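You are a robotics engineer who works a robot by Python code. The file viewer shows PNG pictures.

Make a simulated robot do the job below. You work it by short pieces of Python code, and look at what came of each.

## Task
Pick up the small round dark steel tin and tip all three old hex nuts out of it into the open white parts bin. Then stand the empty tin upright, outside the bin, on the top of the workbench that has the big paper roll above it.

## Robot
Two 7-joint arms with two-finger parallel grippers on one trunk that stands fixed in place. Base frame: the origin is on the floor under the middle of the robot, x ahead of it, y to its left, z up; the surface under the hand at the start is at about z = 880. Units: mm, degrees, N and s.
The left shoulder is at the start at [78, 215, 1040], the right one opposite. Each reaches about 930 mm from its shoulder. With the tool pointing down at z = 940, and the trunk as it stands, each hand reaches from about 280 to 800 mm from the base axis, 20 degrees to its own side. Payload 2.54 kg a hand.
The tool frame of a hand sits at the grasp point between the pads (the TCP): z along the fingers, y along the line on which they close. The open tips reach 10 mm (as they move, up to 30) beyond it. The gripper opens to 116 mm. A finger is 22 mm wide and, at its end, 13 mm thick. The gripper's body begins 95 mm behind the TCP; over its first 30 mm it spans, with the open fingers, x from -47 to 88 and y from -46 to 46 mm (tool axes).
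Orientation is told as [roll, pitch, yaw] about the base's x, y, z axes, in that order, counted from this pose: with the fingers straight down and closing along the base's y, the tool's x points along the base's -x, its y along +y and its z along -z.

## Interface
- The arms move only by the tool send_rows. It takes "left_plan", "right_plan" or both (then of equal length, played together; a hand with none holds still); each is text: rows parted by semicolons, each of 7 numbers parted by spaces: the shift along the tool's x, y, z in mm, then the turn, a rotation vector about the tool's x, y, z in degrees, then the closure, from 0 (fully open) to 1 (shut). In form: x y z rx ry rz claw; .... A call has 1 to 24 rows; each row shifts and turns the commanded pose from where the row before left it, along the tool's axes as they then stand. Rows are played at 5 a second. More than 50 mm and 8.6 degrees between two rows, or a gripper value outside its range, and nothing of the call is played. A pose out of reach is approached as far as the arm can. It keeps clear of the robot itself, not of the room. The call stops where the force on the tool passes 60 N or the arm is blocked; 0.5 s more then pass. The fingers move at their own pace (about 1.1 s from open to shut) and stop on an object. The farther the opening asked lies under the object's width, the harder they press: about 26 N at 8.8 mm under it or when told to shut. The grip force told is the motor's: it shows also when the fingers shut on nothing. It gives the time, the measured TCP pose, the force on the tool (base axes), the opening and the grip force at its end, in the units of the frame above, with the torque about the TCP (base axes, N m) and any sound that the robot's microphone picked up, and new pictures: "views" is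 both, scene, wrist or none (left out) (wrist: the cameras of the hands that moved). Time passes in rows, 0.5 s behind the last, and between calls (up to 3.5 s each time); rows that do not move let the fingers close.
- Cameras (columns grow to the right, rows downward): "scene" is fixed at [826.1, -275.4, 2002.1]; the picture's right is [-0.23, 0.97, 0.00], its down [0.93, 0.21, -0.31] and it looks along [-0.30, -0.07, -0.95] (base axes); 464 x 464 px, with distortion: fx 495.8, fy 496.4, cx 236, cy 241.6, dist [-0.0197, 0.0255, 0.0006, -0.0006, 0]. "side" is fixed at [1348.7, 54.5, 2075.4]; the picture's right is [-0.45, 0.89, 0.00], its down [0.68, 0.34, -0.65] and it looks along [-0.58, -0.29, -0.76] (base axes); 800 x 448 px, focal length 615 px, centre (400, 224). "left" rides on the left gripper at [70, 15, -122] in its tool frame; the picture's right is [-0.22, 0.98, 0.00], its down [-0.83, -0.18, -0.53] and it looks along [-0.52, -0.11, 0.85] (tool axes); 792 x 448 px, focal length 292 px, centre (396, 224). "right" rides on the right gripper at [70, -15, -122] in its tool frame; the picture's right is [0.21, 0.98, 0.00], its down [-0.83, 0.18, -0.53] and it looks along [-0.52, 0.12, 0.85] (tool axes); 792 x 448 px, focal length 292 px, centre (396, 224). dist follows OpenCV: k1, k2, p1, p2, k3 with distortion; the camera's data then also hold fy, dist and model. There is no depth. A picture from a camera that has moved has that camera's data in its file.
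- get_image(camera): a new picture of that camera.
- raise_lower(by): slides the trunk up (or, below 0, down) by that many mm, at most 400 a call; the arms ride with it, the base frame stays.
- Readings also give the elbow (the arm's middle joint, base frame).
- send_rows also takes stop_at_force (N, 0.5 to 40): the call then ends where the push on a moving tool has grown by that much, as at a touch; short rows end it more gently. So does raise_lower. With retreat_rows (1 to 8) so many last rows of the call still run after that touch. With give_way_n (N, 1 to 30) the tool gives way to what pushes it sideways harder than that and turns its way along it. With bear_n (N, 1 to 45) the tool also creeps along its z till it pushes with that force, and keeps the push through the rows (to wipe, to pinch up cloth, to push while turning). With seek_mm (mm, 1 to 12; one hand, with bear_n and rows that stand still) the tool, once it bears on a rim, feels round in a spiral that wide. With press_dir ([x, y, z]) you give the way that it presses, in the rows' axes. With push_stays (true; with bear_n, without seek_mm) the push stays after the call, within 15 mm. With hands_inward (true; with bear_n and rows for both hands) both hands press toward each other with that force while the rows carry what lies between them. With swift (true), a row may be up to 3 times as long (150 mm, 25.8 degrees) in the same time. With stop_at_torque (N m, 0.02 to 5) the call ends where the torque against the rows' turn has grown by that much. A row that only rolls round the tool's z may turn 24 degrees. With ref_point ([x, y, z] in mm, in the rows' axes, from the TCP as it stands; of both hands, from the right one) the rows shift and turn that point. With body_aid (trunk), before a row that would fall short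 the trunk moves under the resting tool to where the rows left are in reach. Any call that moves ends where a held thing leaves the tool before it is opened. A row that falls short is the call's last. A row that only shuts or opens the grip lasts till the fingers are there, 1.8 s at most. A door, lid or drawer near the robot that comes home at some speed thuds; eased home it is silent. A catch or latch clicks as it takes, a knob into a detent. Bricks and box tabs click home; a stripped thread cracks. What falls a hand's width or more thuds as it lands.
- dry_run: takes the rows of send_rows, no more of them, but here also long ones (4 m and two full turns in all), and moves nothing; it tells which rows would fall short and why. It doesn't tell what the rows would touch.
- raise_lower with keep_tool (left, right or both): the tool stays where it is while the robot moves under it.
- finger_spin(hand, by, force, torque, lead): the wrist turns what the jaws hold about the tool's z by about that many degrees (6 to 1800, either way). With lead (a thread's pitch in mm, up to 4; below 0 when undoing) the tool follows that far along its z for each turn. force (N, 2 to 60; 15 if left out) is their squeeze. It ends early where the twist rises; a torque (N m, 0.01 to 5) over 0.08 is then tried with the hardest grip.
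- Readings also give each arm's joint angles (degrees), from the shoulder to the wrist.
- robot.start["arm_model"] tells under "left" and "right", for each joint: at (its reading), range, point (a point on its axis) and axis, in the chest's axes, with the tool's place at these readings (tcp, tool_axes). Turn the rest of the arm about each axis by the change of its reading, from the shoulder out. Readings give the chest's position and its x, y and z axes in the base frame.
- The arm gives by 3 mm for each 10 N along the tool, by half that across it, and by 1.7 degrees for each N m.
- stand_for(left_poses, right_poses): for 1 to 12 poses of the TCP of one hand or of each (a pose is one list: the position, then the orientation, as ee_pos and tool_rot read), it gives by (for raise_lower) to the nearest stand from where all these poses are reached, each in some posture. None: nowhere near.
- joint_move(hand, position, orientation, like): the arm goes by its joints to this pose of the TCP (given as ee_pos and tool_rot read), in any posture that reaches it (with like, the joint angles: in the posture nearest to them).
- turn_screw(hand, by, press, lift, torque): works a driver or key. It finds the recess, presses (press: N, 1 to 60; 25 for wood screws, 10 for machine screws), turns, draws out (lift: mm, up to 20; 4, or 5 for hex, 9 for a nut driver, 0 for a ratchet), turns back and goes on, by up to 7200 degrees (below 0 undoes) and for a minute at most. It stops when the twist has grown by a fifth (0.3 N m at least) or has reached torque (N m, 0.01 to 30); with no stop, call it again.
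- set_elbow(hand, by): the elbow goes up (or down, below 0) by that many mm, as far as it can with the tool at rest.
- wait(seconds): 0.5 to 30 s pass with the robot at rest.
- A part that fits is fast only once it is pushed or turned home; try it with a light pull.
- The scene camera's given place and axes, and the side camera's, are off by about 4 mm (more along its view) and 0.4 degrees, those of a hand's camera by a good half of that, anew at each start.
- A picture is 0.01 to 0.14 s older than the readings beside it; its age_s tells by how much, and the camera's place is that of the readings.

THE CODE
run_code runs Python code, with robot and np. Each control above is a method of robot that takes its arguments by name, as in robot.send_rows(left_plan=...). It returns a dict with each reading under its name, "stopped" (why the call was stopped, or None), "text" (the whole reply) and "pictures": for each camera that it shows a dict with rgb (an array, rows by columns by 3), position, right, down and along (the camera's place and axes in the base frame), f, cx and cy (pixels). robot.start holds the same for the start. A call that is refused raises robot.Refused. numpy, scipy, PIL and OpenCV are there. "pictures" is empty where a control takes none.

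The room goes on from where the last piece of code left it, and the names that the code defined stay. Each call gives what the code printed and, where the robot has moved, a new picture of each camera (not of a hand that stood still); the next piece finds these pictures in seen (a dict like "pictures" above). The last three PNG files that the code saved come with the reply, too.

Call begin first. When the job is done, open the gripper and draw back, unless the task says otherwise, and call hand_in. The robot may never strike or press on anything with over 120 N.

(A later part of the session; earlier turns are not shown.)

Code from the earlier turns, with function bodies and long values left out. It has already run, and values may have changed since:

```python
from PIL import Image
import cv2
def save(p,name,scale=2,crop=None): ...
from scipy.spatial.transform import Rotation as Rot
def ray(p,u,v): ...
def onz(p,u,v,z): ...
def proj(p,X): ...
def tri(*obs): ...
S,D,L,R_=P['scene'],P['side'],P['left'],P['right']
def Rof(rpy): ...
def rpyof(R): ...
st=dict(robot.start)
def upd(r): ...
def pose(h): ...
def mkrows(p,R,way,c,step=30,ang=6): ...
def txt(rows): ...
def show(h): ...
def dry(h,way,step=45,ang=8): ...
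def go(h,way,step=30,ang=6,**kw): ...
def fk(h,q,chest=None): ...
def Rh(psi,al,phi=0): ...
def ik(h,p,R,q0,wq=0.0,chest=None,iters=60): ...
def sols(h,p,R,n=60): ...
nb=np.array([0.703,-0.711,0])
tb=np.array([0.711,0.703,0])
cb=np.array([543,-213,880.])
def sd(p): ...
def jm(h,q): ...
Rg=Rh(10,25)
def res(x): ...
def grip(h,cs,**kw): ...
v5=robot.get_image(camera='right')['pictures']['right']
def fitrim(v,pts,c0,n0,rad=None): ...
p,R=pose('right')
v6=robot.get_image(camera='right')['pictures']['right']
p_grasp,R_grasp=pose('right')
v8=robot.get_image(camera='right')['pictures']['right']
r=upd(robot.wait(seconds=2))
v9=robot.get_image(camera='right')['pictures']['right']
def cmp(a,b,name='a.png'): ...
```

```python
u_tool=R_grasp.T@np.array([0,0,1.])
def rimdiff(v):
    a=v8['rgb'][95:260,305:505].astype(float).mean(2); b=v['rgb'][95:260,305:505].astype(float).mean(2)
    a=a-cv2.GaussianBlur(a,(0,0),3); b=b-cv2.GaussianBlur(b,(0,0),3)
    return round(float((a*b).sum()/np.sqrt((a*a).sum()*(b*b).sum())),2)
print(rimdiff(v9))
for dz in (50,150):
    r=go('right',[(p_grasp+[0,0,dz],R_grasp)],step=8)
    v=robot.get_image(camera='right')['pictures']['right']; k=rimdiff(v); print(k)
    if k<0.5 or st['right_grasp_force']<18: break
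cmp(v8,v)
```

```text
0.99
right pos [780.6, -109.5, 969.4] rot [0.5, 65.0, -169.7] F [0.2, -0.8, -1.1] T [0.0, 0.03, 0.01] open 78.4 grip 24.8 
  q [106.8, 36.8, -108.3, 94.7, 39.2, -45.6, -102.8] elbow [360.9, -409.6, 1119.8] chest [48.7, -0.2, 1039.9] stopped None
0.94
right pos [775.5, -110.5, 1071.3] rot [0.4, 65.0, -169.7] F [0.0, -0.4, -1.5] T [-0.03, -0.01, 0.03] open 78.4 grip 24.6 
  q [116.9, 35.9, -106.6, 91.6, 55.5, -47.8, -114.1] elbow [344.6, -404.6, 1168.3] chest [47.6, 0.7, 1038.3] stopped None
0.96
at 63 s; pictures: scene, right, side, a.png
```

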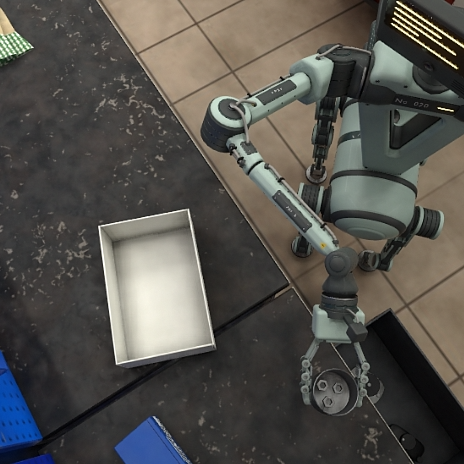

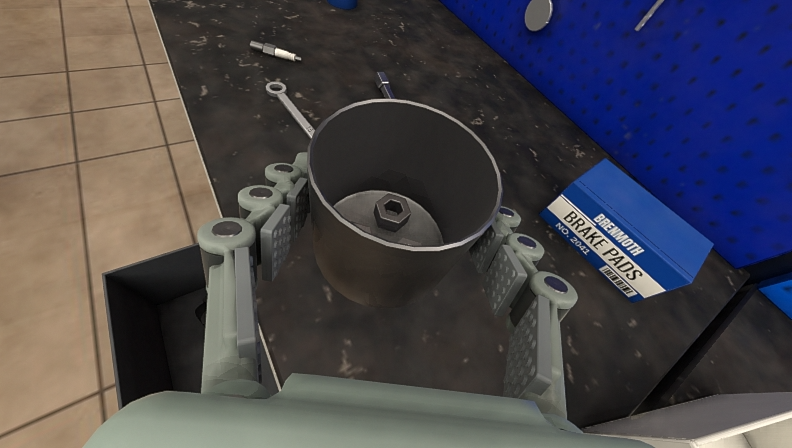

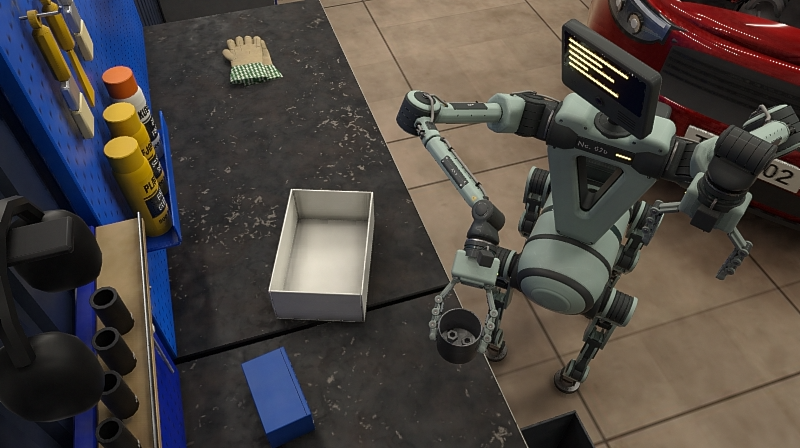

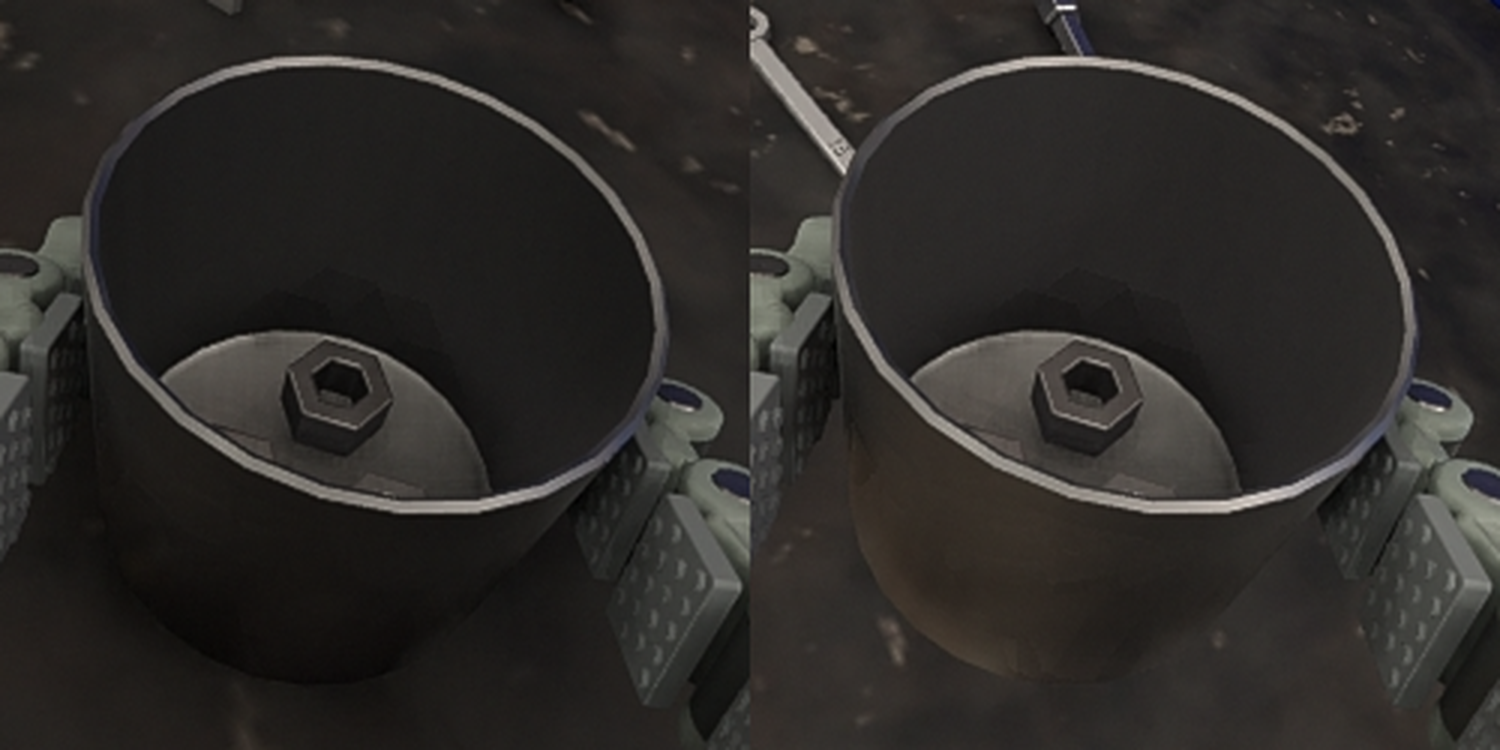

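```python
A_,B_,C_,D_=[np.array(x) for x in ([543.7,-643.7],[463.3,-463.7],[729.8,-344.4],[810.6,-524.3])]
bc=(A_+B_+C_+D_)/4; bl=(C_-B_+D_-A_); bl/=np.linalg.norm(bl); bw=np.array([bl[1],-bl[0]])
HL,HW,ZR=146,98.5,996
print(bc,bl.round(3).tolist())
def boxpts(xr,yr,zr,n=7):
    return np.array([[x,y,z] for x in np.linspace(*xr,n) for y in np.linspace(*yr,n) for z in np.linspace(*zr,n)])
body=np.vstack([boxpts((-47,47),(-50,50),(-260,-95),9),boxpts((40,92),(-46,20),(-165,-95))])
fing=np.vstack([boxpts((-17,17),(38,68),(-95,25)),boxpts((-17,17),(-68,-38),(-95,25))])
ua=u_tool; ub=np.array([0,1.,0]); uc=np.cross(ua,ub)
tinp=np.array([ua*h+40*(np.cos(t)*ub+np.sin(t)*uc) for h in (-41,0,32) for t in np.linspace(0,2*np.pi,24)])
def clear(P):
    l=np.abs((P[:,:2]-bc)@bl)-HL; w=np.abs((P[:,:2]-bc)@bw)-HW
    dh=np.where((l<0)&(w<0),-np.maximum(l,w),np.hypot(np.maximum(l,0),np.maximum(w,0)))
    return np.hypot(dh,np.maximum(P[:,2]-ZR,0)).min()
def rep(p,R):
    u=R@u_tool; g=np.array([0,0,-1.]); gp=g-(g@u)*u; gp/=max(np.linalg.norm(gp),1e-6); lip=p+31*u+38*gp
    return 'tilt %.0f lip(l,w,z) %.0f %.0f %.0f dir(l,w) %.2f %.2f clear body %.0f fing %.0f tin %.0f'%(np.degrees(np.arccos(u[2])),(lip[:2]-bc)@bl,(lip[:2]-bc)@bw,lip[2],u[:2]@bl,u[:2]@bw,clear(p+body@R.T),clear(p+fing@R.T),clear(p+tinp@R.T))
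for psi in (-25,-10):
  for z in (1035,):
    print(psi,z)
    xy=bc+50*bl+8*bw
    q=np.array(st['right_joint angles'])
    for phi in (0,45,90,110,130,150,170):
        p=np.r_[xy,z];R=Rh(psi,25,phi); q,e,pts=ik('right',p,R,q)
        print(phi,rep(p,R),q,pts[3])
```

```text
[ 636.9 -494. ] [0.913, 0.408]
-25 1035
0 tilt 0 lip(l,w,z) 21 33 1066 dir(l,w) -0.00 0.00 clear body 37 fing 37 tin 51 [ 123.8   71.6 -115.1  102.9   43.7  -60.7 -111.5] [ 188.4 -540.7 1102.2]
45 tilt 41 lip(l,w,z) 8 33 1034 dir(l,w) -0.56 0.34 clear body 27 fing 46 tin 47 [ 118.9   72.2 -109.2  102.9   43.1  -61.8  -67.9] [ 190.1 -541.8 1093. ]
90 tilt 80 lip(l,w,z) 15 19 1003 dir(l,w) -0.94 0.30 clear body 34 fing 19 tin 52 [ 114.3   72.6 -103.5  102.9   42.5  -62.9  -24.1] [ 191.7 -542.5 1084.7]
110 tilt 96 lip(l,w,z) 24 13 994 dir(l,w) -0.98 0.17 clear body 39 fing 21 tin 50 [ 112.3   72.8 -101.1  102.9   42.3  -63.3   -4.7] [ 192.4 -542.8 1081.2]
130 tilt 111 lip(l,w,z) 34 8 989 dir(l,w) -0.94 -0.02 clear body 27 fing 20 tin 47 [110.3  72.9 -98.7 102.9  42.1 -63.7  14.8] [ 193.1 -543.  1077.8]
150 tilt 122 lip(l,w,z) 44 6 986 dir(l,w) -0.81 -0.25 clear body 15 fing 27 tin 49 [108.3  73.  -96.3 102.9  41.8 -64.1  34.3] [ 193.8 -543.1 1074.4]
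170 tilt 129 lip(l,w,z) 50 8 986 dir(l,w) -0.61 -0.47 clear body 1 fing 38 tin 56 [106.4  73.  -94.  102.9  41.6 -64.5  53.8] [ 194.5 -543.2 1071.2]
-10 1035
0 tilt 0 lip(l,w,z) 29 40 1066 dir(l,w) -0.00 0.00 clear body 37 fing 29 tin 51 [ 124.3   78.  -113.9  101.    56.1  -45.7 -132.5] [ 157.3 -552.8 1082.8]
45 tilt 41 lip(l,w,z) 16 43 1034 dir(l,w) -0.45 0.47 clear body 41 fing 37 tin 46 [ 121.    78.2 -110.1  101.    55.9  -46.3  -88.1] [ 158.1 -553.1 1078.6]
90 tilt 80 lip(l,w,z) 19 28 1003 dir(l,w) -0.83 0.53 clear body 35 fing 33 tin 47 [ 117.8   78.5 -106.4  101.    55.7  -46.9  -43.6] [ 158.9 -553.4 1074.8]
110 tilt 96 lip(l,w,z) 26 19 994 dir(l,w) -0.90 0.42 clear body 47 fing 29 tin 47 [ 116.5   78.5 -104.8  101.    55.7  -47.1  -23.9] [ 159.2 -553.5 1073.2]
130 tilt 111 lip(l,w,z) 35 12 989 dir(l,w) -0.91 0.22 clear body 42 fing 28 tin 46 [ 115.1   78.6 -103.2  101.    55.7  -47.3   -4.2] [ 159.6 -553.5 1071.6]
150 tilt 122 lip(l,w,z) 44 8 986 dir(l,w) -0.84 -0.03 clear body 32 fing 31 tin 49 [ 113.8   78.7 -101.7  101.    55.6  -47.6   15.6] [ 159.9 -553.6 1070.1]
170 tilt 129 lip(l,w,z) 50 8 986 dir(l,w) -0.72 -0.30 clear body 16 fing 32 tin 53 [ 112.4   78.7 -100.2  101.    55.5  -47.8   35.4] [ 160.2 -553.7 1068.6]
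at 63 s; pictures: none, as the robot has not moved
```

```python
xy=bc+45*bl+5*bw
Rup=lambda psi: Rot.from_euler('z',psi-10.2,degrees=True).as_matrix()@R_grasp
w=[(np.r_[xy,1080],Rup(-10))]
r=dry('right',w)
if 'every row' in r['text']:
    r=go('right',w,step=17)
    v=robot.get_image(camera='right')['pictures']['right']; print(rimdiff(v)); vb=v
    print(rep(*pose('right')))
    for X in (A_,B_,C_,D_): print(proj(v,np.r_[X,993]))
```

```text
every row is in reach
right pos [680.0, -479.6, 1078.1] rot [0.4, 64.8, 169.8] F [-0.6, -0.3, -1.3] T [0.0, 0.03, 0.02] open 78.4 grip 24.8 
  q [127.3, 76.7, -110.4, 100.0, 60.8, -51.4, -136.5] elbow [158.2, -553.3, 1095.1] chest [48.7, -0.2, 1037.6] stopped None
0.83
tilt 0 lip(l,w,z) 77 26 1109 dir(l,w) 0.00 0.00 clear body 80 fing 63 tin 68
[651.4 489.7]
[356.6 896.9]
[181.7 216.2]
[411.5 153.6]
at 68 s; pictures: scene, right, side
```

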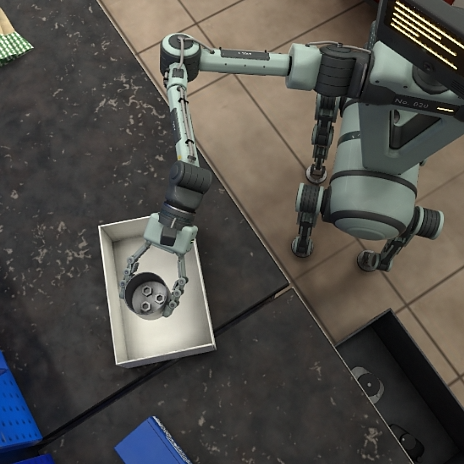

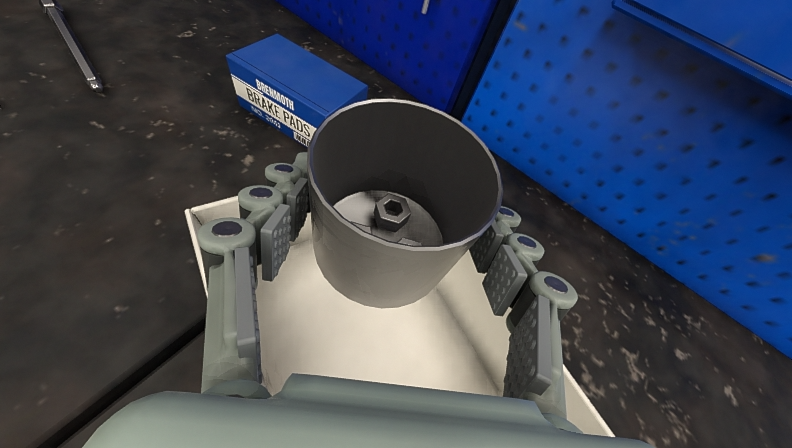

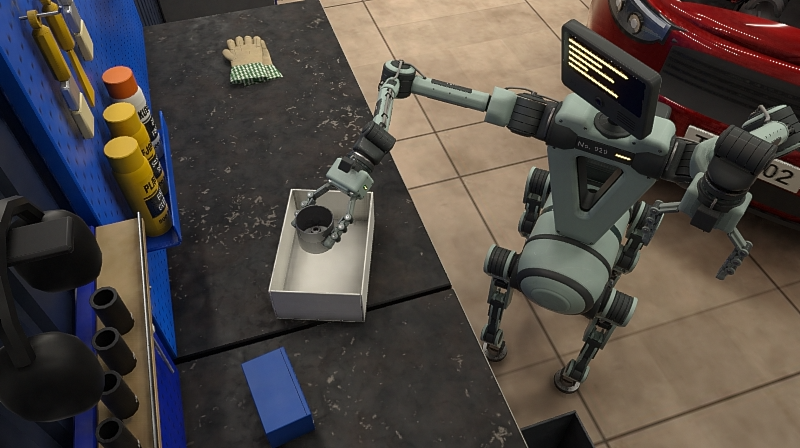

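```python
w=[(np.r_[xy,1050],Rh(-10,25,35)),(np.r_[xy,1035],Rh(-10,25,80))]
r=dry('right',w+[(np.r_[xy,1035],Rh(-10,25,130)),(np.r_[xy,1055],Rh(-10,23,165))])
if 'every row' in r['text']:
    r=go('right',w,step=10,ang=5)
    v=robot.get_image(camera='right')['pictures']['right']; print(rimdiff(v))
    print(rep(*pose('right')))
    save(robot.get_image(camera='side')['pictures']['side'],'a.png',5,(240,130,420,330))
```

```text
every row is in reach
right pos [678.2, -479.8, 1037.7] rot [-64.5, 9.0, 84.4] F [0.5, 0.1, -1.1] T [-0.02, 0.02, 0.02] open 78.4 grip 24.4 
  q [116.8, 79.4, -104.3, 102.4, 55.9, -48.2, -54.0] elbow [155.4, -553.7, 1073.4] chest [48.4, 1.4, 1038.6] stopped None
0.48
tilt 71 lip(l,w,z) 10 29 1012 dir(l,w) -0.76 0.56 clear body 32 fing 39 tin 54
at 72 s; pictures: scene, right, side, a.png
```

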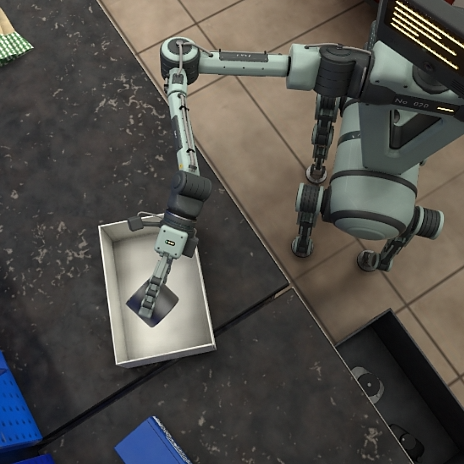

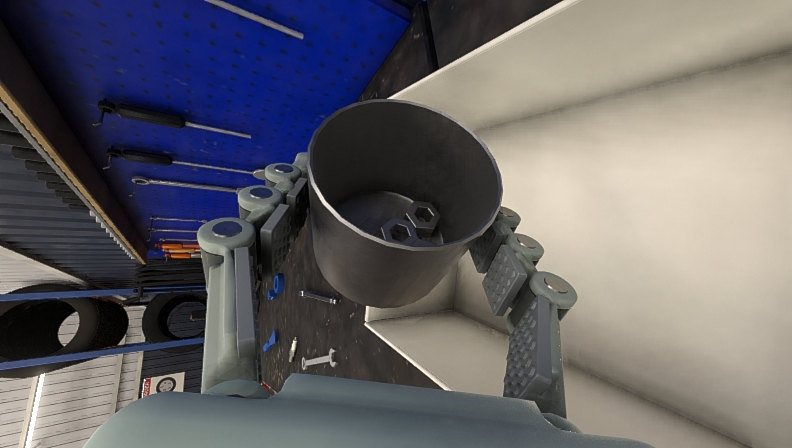

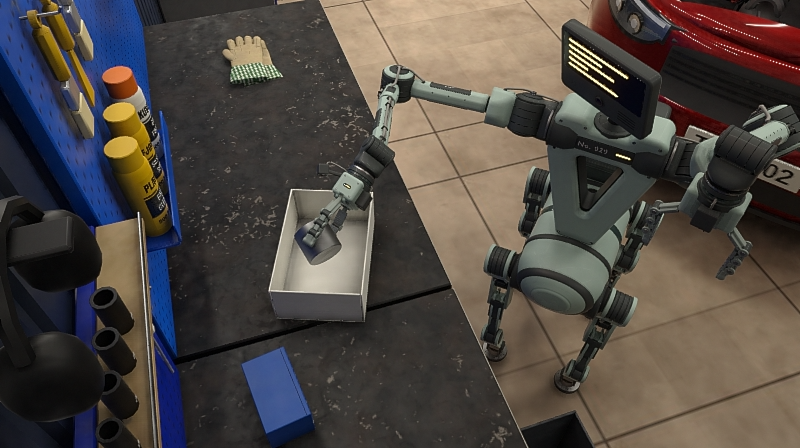

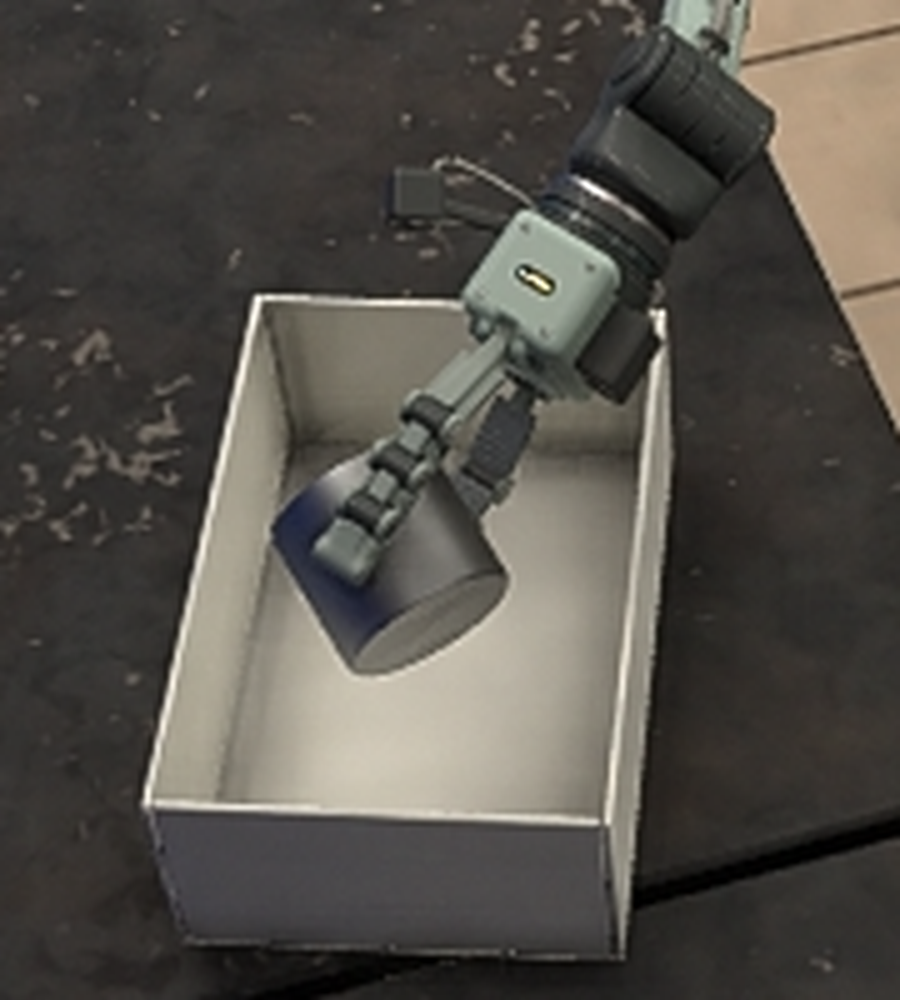

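```python
p,R=pose('right')
sc=robot.get_image(camera='scene')['pictures']['scene']
save(sc,'a.png',6,(90,180,230,340))
X,e=tri((S,134.5,223),(D,323,169)); print(X,e,R.T@(X-p))
print(proj(S,p+R@np.array([70,-15,-122])),proj(D,p+R@np.array([70,-15,-122])),proj(S,p),proj(D,p))
```

```text
[ 561.1 -529.7 1133.3] [1.3, 1.3] [  75.3  -28.5 -137.3]
[136.7 230.5] [321.9 177.9] [151.9 299.3] [318.2 241.8]
at 72 s; pictures: a.png
```

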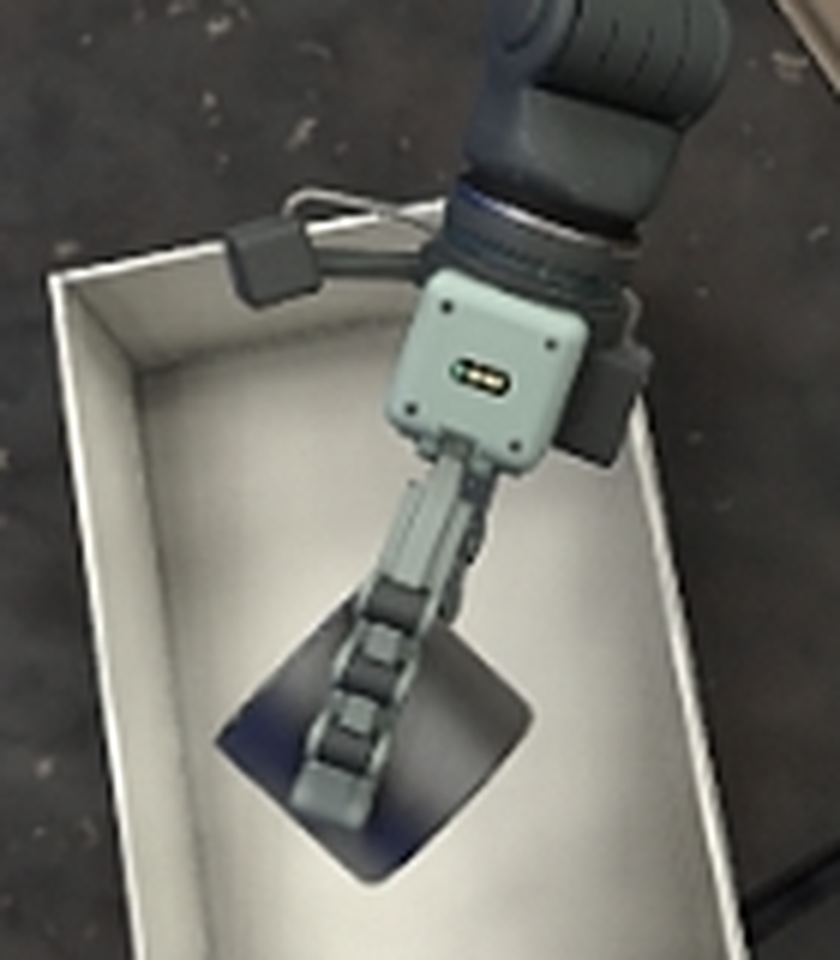

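```python
xy2=bc+48*bl+2*bw
w=[(np.r_[xy2,1030],Rh(-10,25,110)),(np.r_[xy2,1030],Rh(-10,25,140))]
for a in w: print(rep(*a))
r=go('right',w,step=10,ang=2.6)
print(r['text'][-600:])
r=upd(robot.wait(seconds=1.5)); print(r.get('right_mean force'))
print(rep(*pose('right')))
save(robot.get_image(camera='scene')['pictures']['scene'],'a.png',6,(85,195,230,375))
```

```text
tilt 96 lip(l,w,z) 24 13 989 dir(l,w) -0.90 0.42 clear body 40 fing 21 tin 47
tilt 117 lip(l,w,z) 38 3 982 dir(l,w) -0.89 0.10 clear body 28 fing 21 tin 47
right pos [682.8, -477.3, 1029.6] rot [-54.6, -43.9, 53.5] F [0.7, 0.7, -0.7] T [-0.01, -0.01, -0.04] open 78.4 grip 25.1 
  q [110.2, 79.4, -99.2, 102.9, 52.5, -47.7, 8.0] elbow [158.0, -557.5, 1068.1] chest [47.9, -0.7, 1042.0] stopped None
3.9, -32.6, 114.4, -172.4]
left_elbow: [272.8, 283.2, 1326.8]
right_ee_pos: [682.8, -477.3, 1029.6]
right_tool_rot: [-54.6, -43.9, 53.5]
right_wrist_force: [0.7, 0.7, -0.7]
right_ft_torque: [-0.01, -0.01, -0.04]
right_opening: 78.4
right_grasp_force: 25.1
right_joint angles: [110.2, 79.4, -99.2, 102.9, 52.5, -47.7, 8.0]
right_elbow: [158.0, -557.5, 1068.1]
right joints allow a turn about the tool's z of: [160.0, -180.0]
trunk travel left (down, up): [-276.0, 13.0]
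chest position: [47.9, -0.7, 1042.0]
chest axes: [[1.0, 0.0, -0.0002], [0.0, 1.0, 0.0], [0.0002, 0.0, 1.0]]
heard: thud, thud, thud
[0.12, 0.08, -0.68]
tilt 117 lip(l,w,z) 39 5 981 dir(l,w) -0.89 0.10 clear body 28 fing 21 tin 46
at 79 s; pictures: scene, right, side, a.png
```

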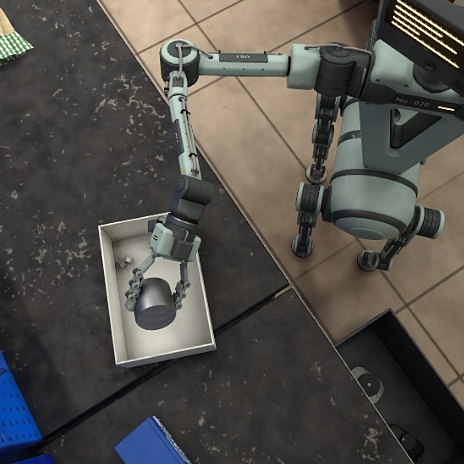

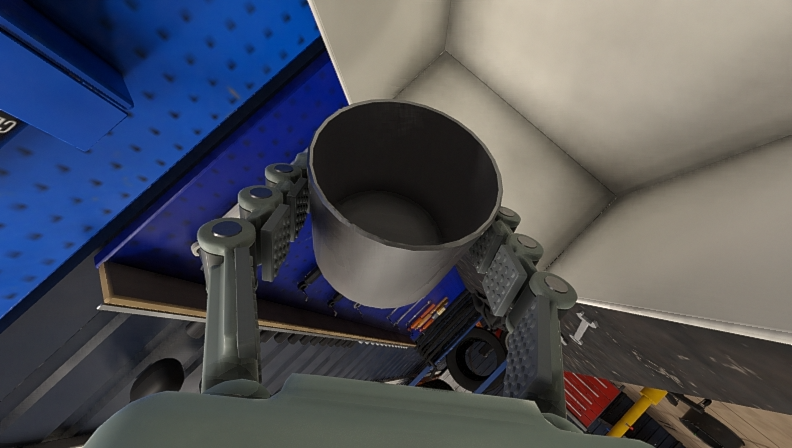

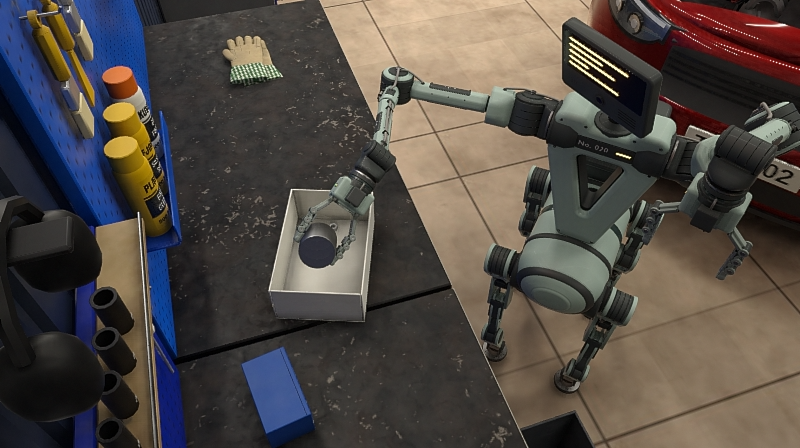

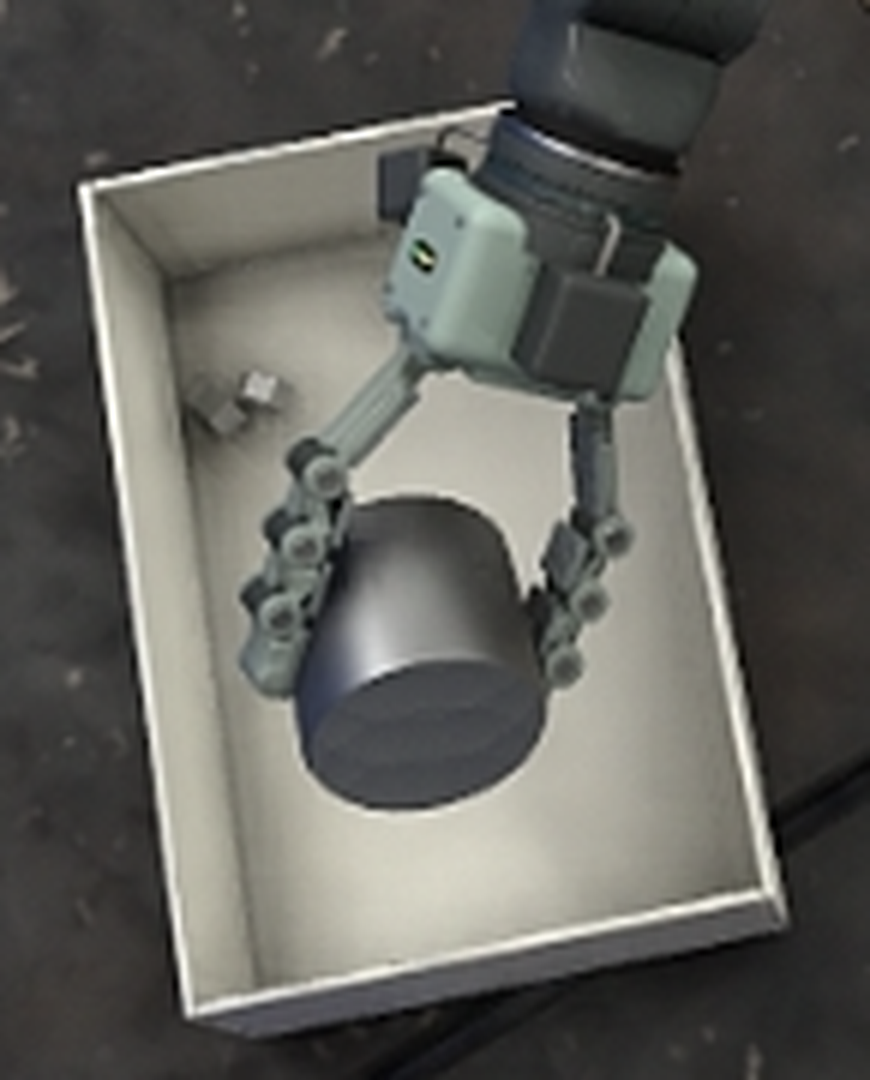

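```python
w=[(np.r_[xy2,1055],Rh(-10,25,110)),(np.r_[xy2,1085],Rh(-10,25,55)),(np.r_[xy2,1100],Rup(-10))]
r=go('right',w,step=12,ang=6.5)
v=robot.get_image(camera='right')['pictures']['right']; cmp(v8,v,'b.png')
save(robot.get_image(camera='scene')['pictures']['scene'],'a.png',6,(85,195,230,375))
ppl=cb+(-480)*tb+250*nb; print(ppl)
for psi in (-45,-55,-65):
    dry('right',[((520,-640,1100),Rup((psi-10)/2)),((ppl[0],ppl[1],1100),Rup(psi)),((ppl[0],ppl[1],920),Rup(psi))])
    R=Rup(psi); P_=np.r_[ppl[:2],920]; print(clear(P_+body@R.T),clear(P_+fing@R.T))
```

```text
right pos [681.2, -476.5, 1100.8] rot [-0.5, 64.8, 169.0] F [-0.5, 0.0, -1.8] T [-0.02, 0.04, 0.0] open 78.4 grip 24.8 
  q [128.3, 75.3, -109.1, 98.6, 63.0, -53.2, -137.7] elbow [166.7, -549.6, 1101.4] chest [48.0, 0.4, 1039.1] stopped None
[ 377.5 -728.2  880. ]
every row is in reach
162.71243710712446 113.03981285213762
every row is in reach
149.25539259215074 116.97976921672407
every row is in reach
136.8508398158229 118.42383299064397
at 84 s; pictures: scene, right, side, b.png, a.png
```

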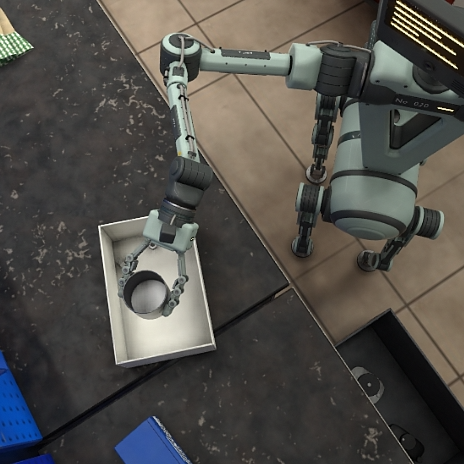

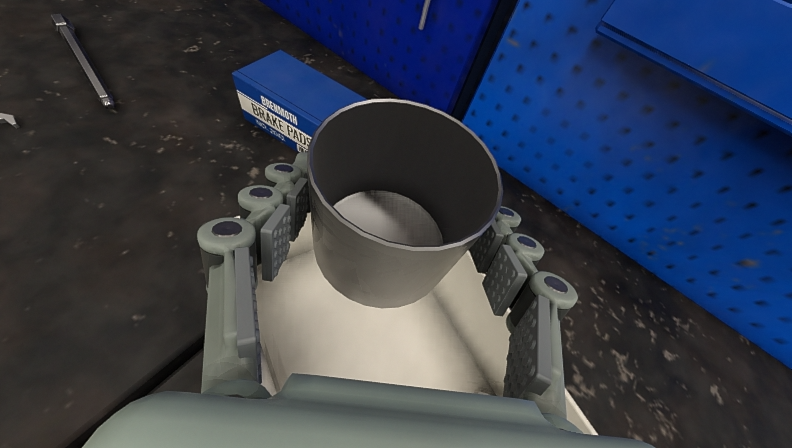

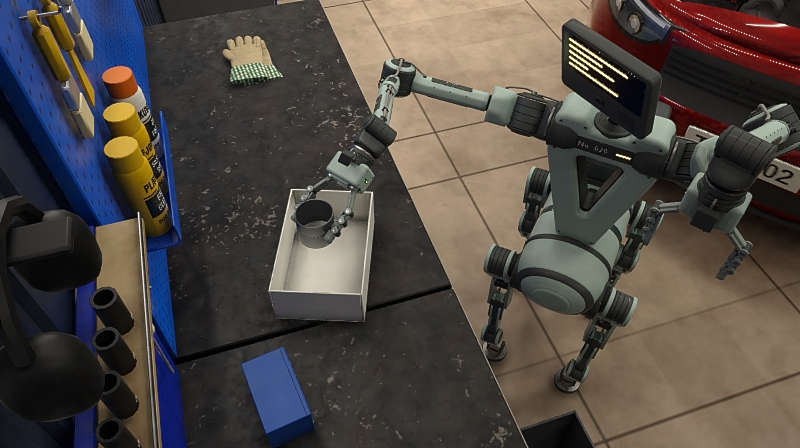

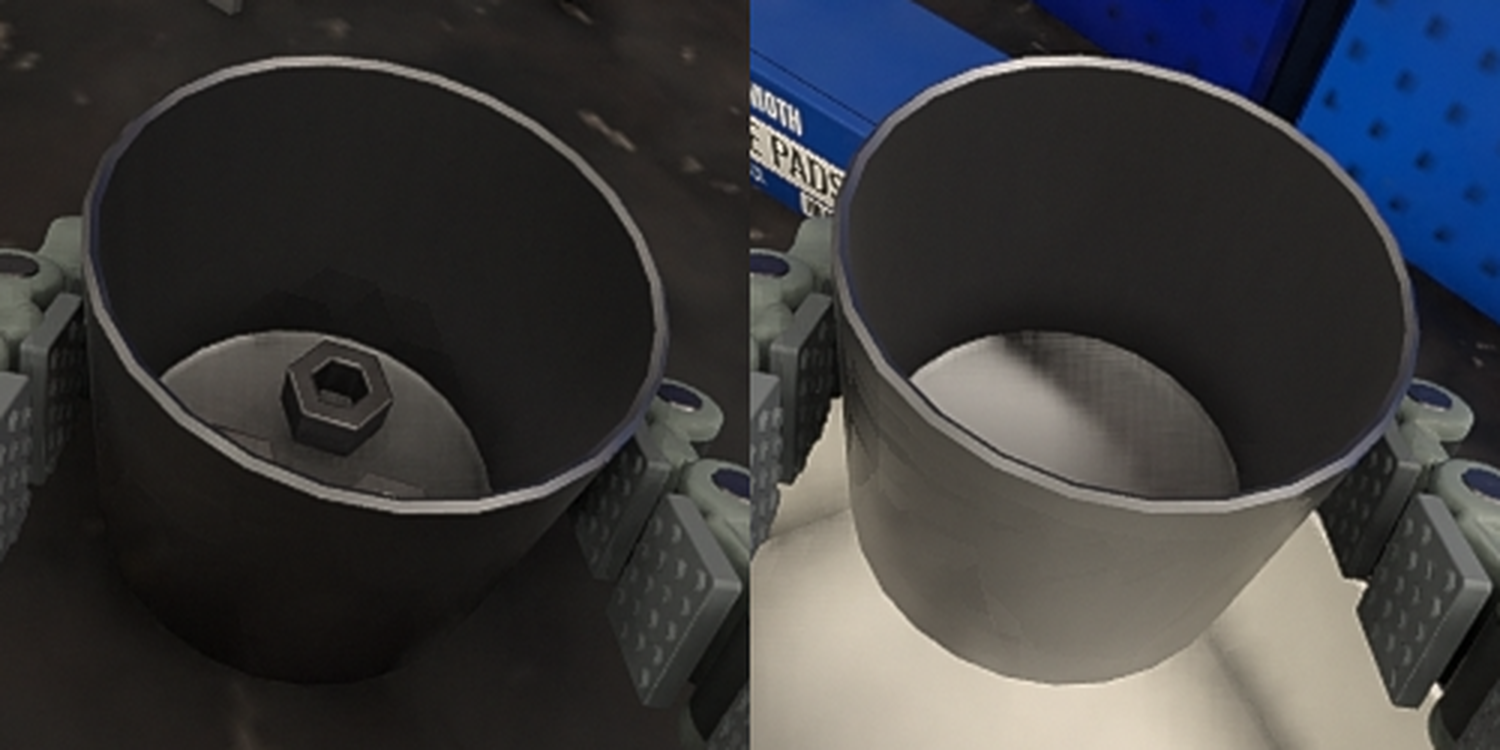

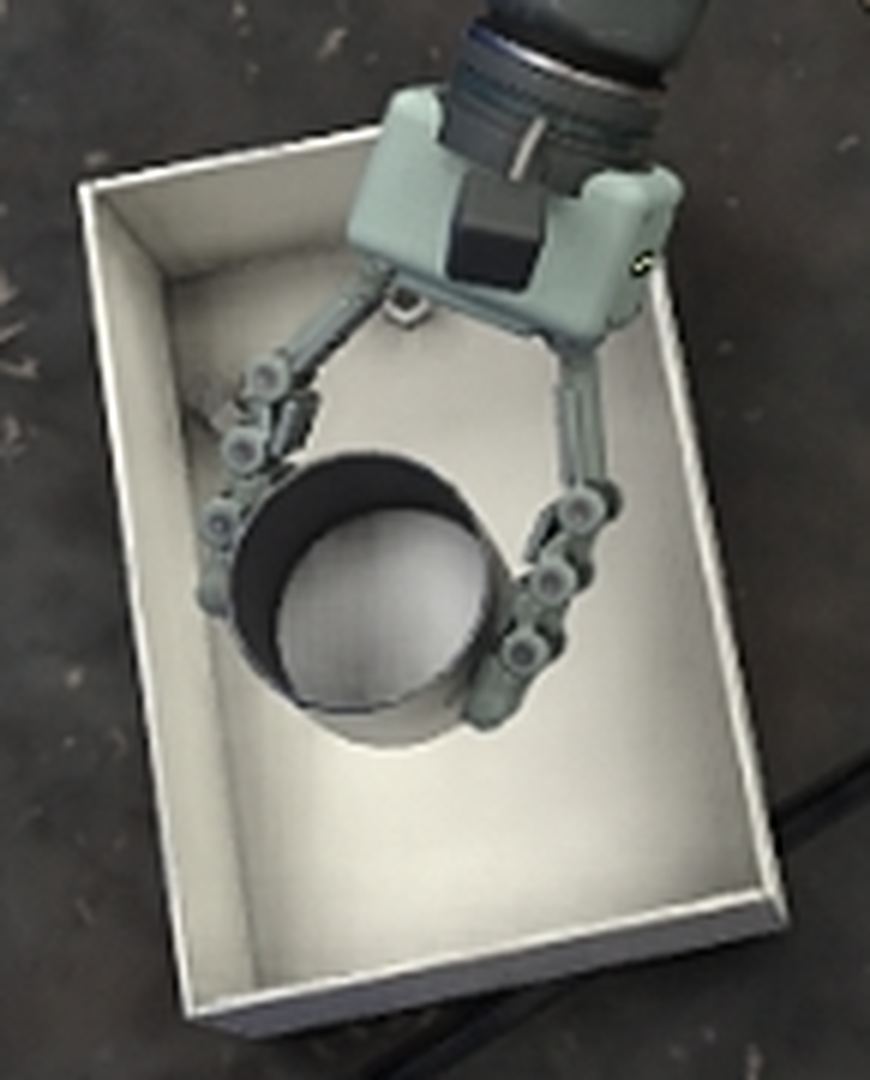

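```python
ppl=np.array([395,-748,880.]); print(sd(ppl))
r=go('right',[((545,-630,1100),Rup(-25))],step=20)
if not r['stopped'] and st['right_elbow'][2]>1000:
    r=go('right',[((ppl[0],ppl[1],1100),Rup(-45))],step=20)
save(robot.get_image(camera='scene')['pictures']['scene'],'a.png',6,(85,195,230,375))
```

```text
[-481.3  276.3  880. ]
right pos [545.1, -632.1, 1098.8] rot [0.8, 65.1, 155.4] F [-0.7, -0.1, -0.6] T [-0.03, -0.02, -0.02] open 78.4 grip 24.5 
  q [130.8, 97.0, -99.6, 104.4, 59.1, -64.9, -148.2] elbow [63.2, -565.7, 1021.1] chest [48.0, 0.4, 1039.1] stopped None
right pos [395.8, -746.6, 1100.7] rot [0.5, 65.1, 135.1] F [-0.1, -0.7, -0.6] T [0.0, 0.0, 0.01] open 78.4 grip 24.4 
  q [136.7, 110.5, -91.8, 106.4, 49.0, -78.5, -152.7] elbow [5.6, -550.4, 961.1] chest [48.3, -0.9, 1037.3] stopped None
at 89 s; pictures: scene, right, side, a.png
```

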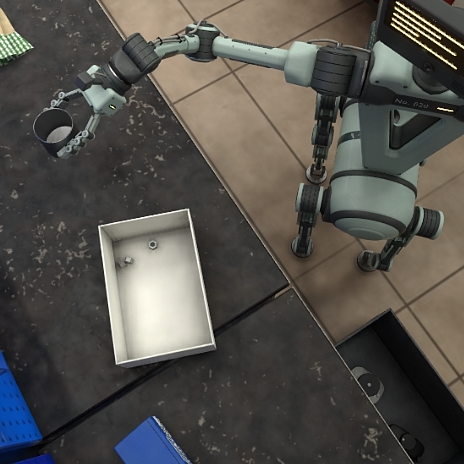

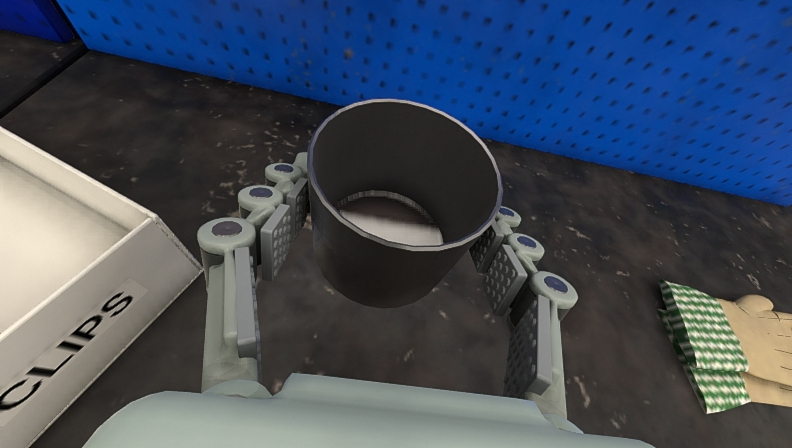

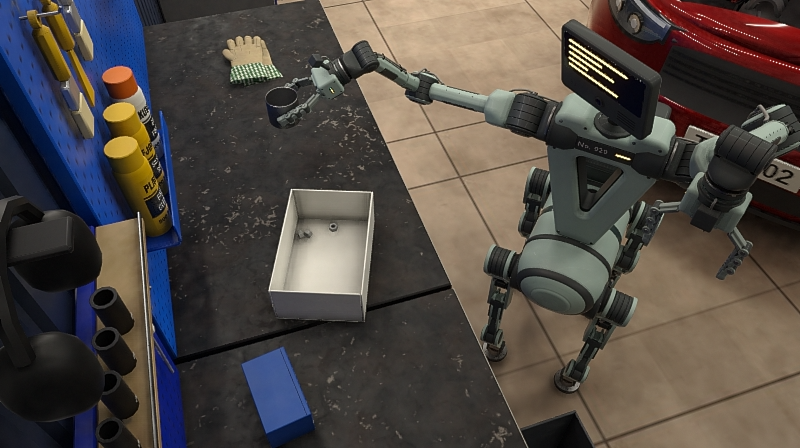

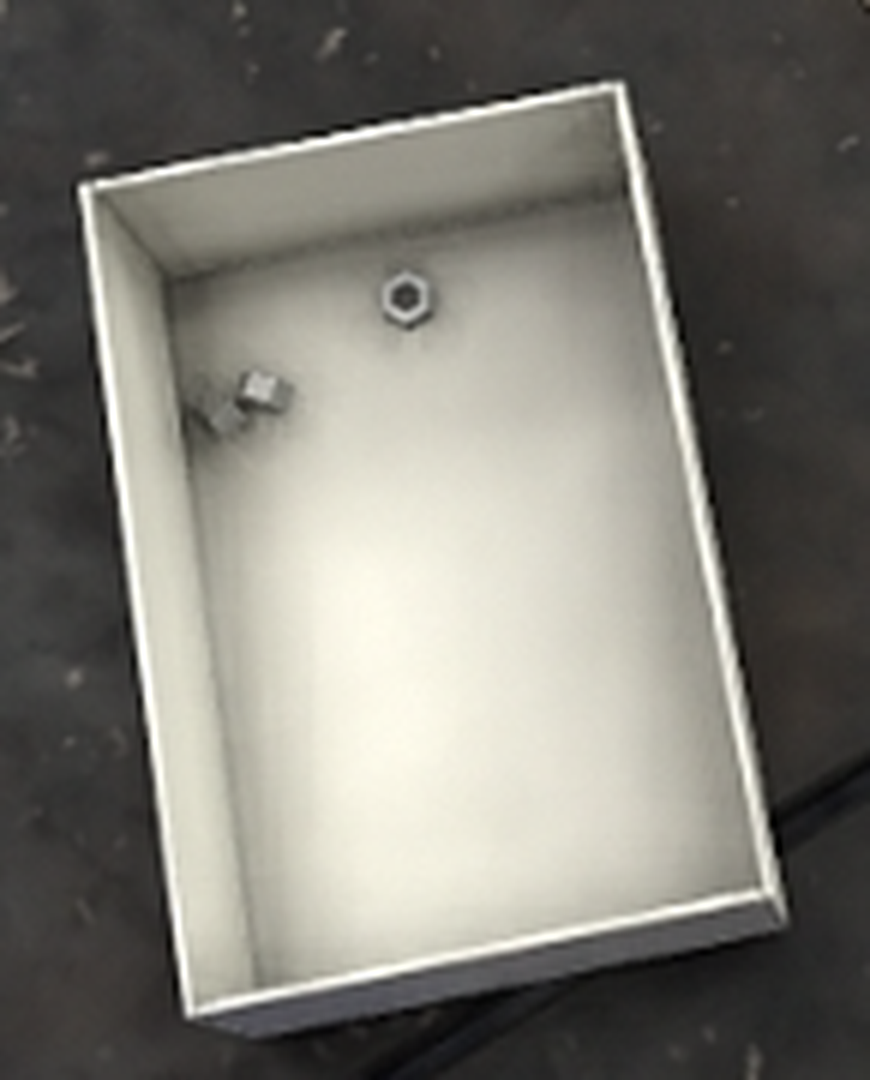

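```python
r=upd(robot.set_elbow(hand='right',by=90)); show('right')
r=go('right',[((ppl[0],ppl[1],1010),Rup(-45))],step=15)
print(sd(np.array(st['right_elbow'])))
if st['right_elbow'][2]>960:
    r=go('right',[((ppl[0],ppl[1],945),Rup(-45))],step=10)
    print(sd(np.array(st['right_elbow'])))
p,R=pose('right'); print((R@u_tool).round(3).tolist())
```

```text
right pos [395.8, -746.1, 1100.5] rot [0.6, 65.1, 135.2] F [0.6, -0.2, -1.2] T [0.01, 0.05, -0.01] open 78.4 grip 24.5 
  q [90.7, 114.9, -63.2, 106.6, 58.5, -63.6, -141.2] elbow [-53.9, -537.1, 1045.8] chest [48.7, 0.3, 1038.9] stopped None
right pos [397.1, -746.7, 1010.7] rot [0.1, 64.7, 134.7] F [0.4, 0.7, -0.6] T [0.0, 0.03, 0.01] open 78.4 grip 24.6 
  q [89.6, 120.0, -77.8, 111.3, 49.9, -51.1, -130.4] elbow [-81.0, -526.2, 1042.9] chest [48.7, 0.4, 1038.9] stopped None
[-663.8 -216.  1042.9]
right pos [393.7, -748.9, 945.4] rot [0.5, 65.3, 135.2] F [-0.6, 0.2, 0.1] T [0.02, -0.01, 0.02] open 78.4 grip 24.6 
  q [91.5, 121.6, -89.7, 112.6, 39.1, -44.1, -121.7] elbow [-89.5, -523.0, 1031.2] chest [47.7, -1.2, 1037.2] stopped None
[-667.6 -224.2 1031.2]
[-0.003, 0.004, 1.0]
at 95 s; pictures: scene, right, side
```

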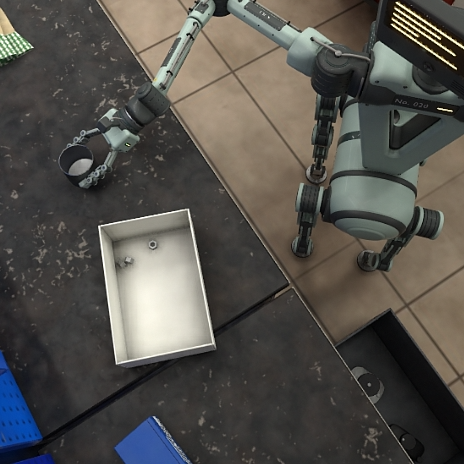

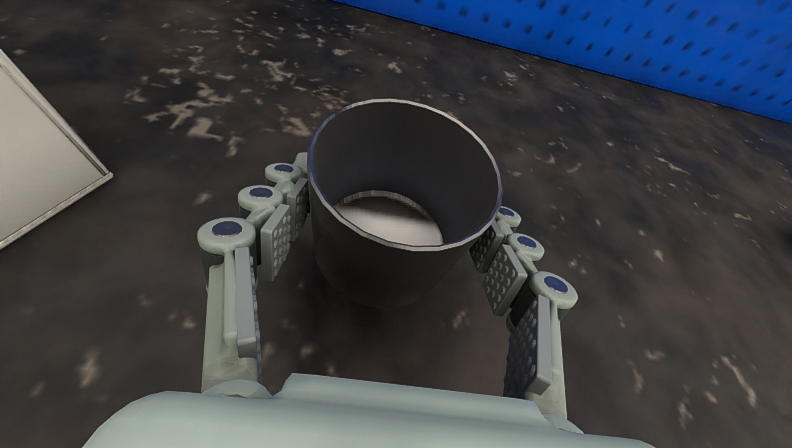

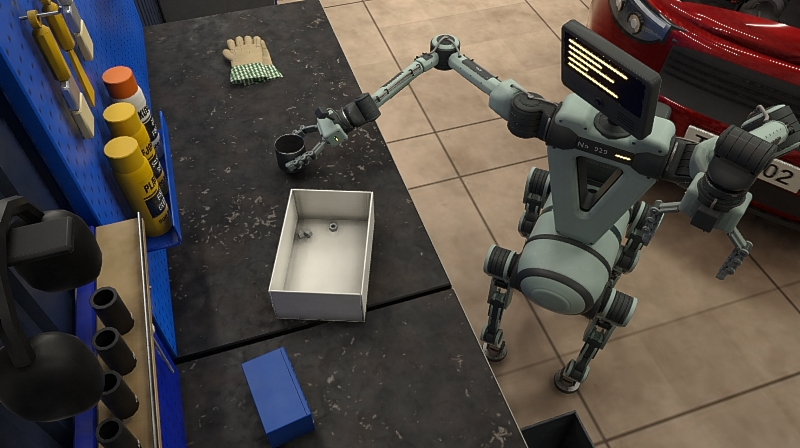

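```python
p,R=pose('right')
r=go('right',[((p[0],p[1],912),R)],step=2,stop_at_force=2.5)
r=upd(robot.wait(seconds=1)); print(r.get('right_mean force')); show('right')
```

```text
time_s: 98.2
left_ee_pos: [562.9, 199.0, 1250.0]
left_tool_rot: [0.0, -0.2, -10.5]
left_wrist_force: [-0.7, -0.4, 0.1]
left_ft_torque: [0.04, -0.05, -0.02]
left_opening: 115.9
left_grasp_force: 0.0
left_joint angles: [148.2, 12.6, -138.5, 42.1, -32.8, 115.5, -172.9]
left_elbow: [271.4, 281.1, 1321.3]
right_ee_pos: [392.4, -747.5, 919.8]
right_tool_rot: [0.5, 65.3, 135.2]
right_wrist_force: [0.8, 0.3, -0.9]
right_ft_torque: [-0.02, -0.03, -0.01]
right_opening: 78.9
right_grasp_force: 24.4
right_joint angles: [91.7, 121.8, -94.1, 112.7, 34.1, -41.7, -117.3]
right_elbow: [-89.4, -523.1, 1029.4]
right joints allow a turn about the tool's z of: [340.0, -190.0]
trunk travel left (down, up): [-274.0, 15.0]
chest position: [47.7, -1.1, 1037.2]
chest axes: [[1.0, 0.0, 0.0], [0.0, 1.0, 0.0], [0.0, 0.0, 1.0]]
stopped in row 15 (right hand): the force on the tool changed by as much as was asked; the commanded pose now lies on the row's line, as far along as the tool got
right pos [392.4, -747.5, 919.8] rot [0.5, 65.3, 135.2] F [0.8, 0.3, -0.9] T [-0.02, -0.03, -0.01] open 78.9 grip 24.4 
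  q [91.7, 121.8, -94.1, 112.7, 34.1, -41.7, -117.3] elbow [-89.4, -523.1, 1029.4] chest [47.7, -1.1, 1037.2] stopped stopped in row 15 (right hand): the force on the tool changed by as much as was asked; the commanded pose now lies on the row's line, as far along as the tool got
[-0.08, 0.12, -0.24]
right pos [392.4, -747.5, 919.8] rot [0.5, 65.3, 135.2] F [-0.1, 1.0, -0.4] T [0.01, -0.01, 0.02] open 78.9 grip 24.8 
  q [91.7, 121.9, -94.1, 112.7, 34.1, -41.7, -117.3] elbow [-89.4, -523.1, 1029.4] chest [47.7, -1.1, 1037.3] stopped None
at 99 s; pictures: scene, right, side
```

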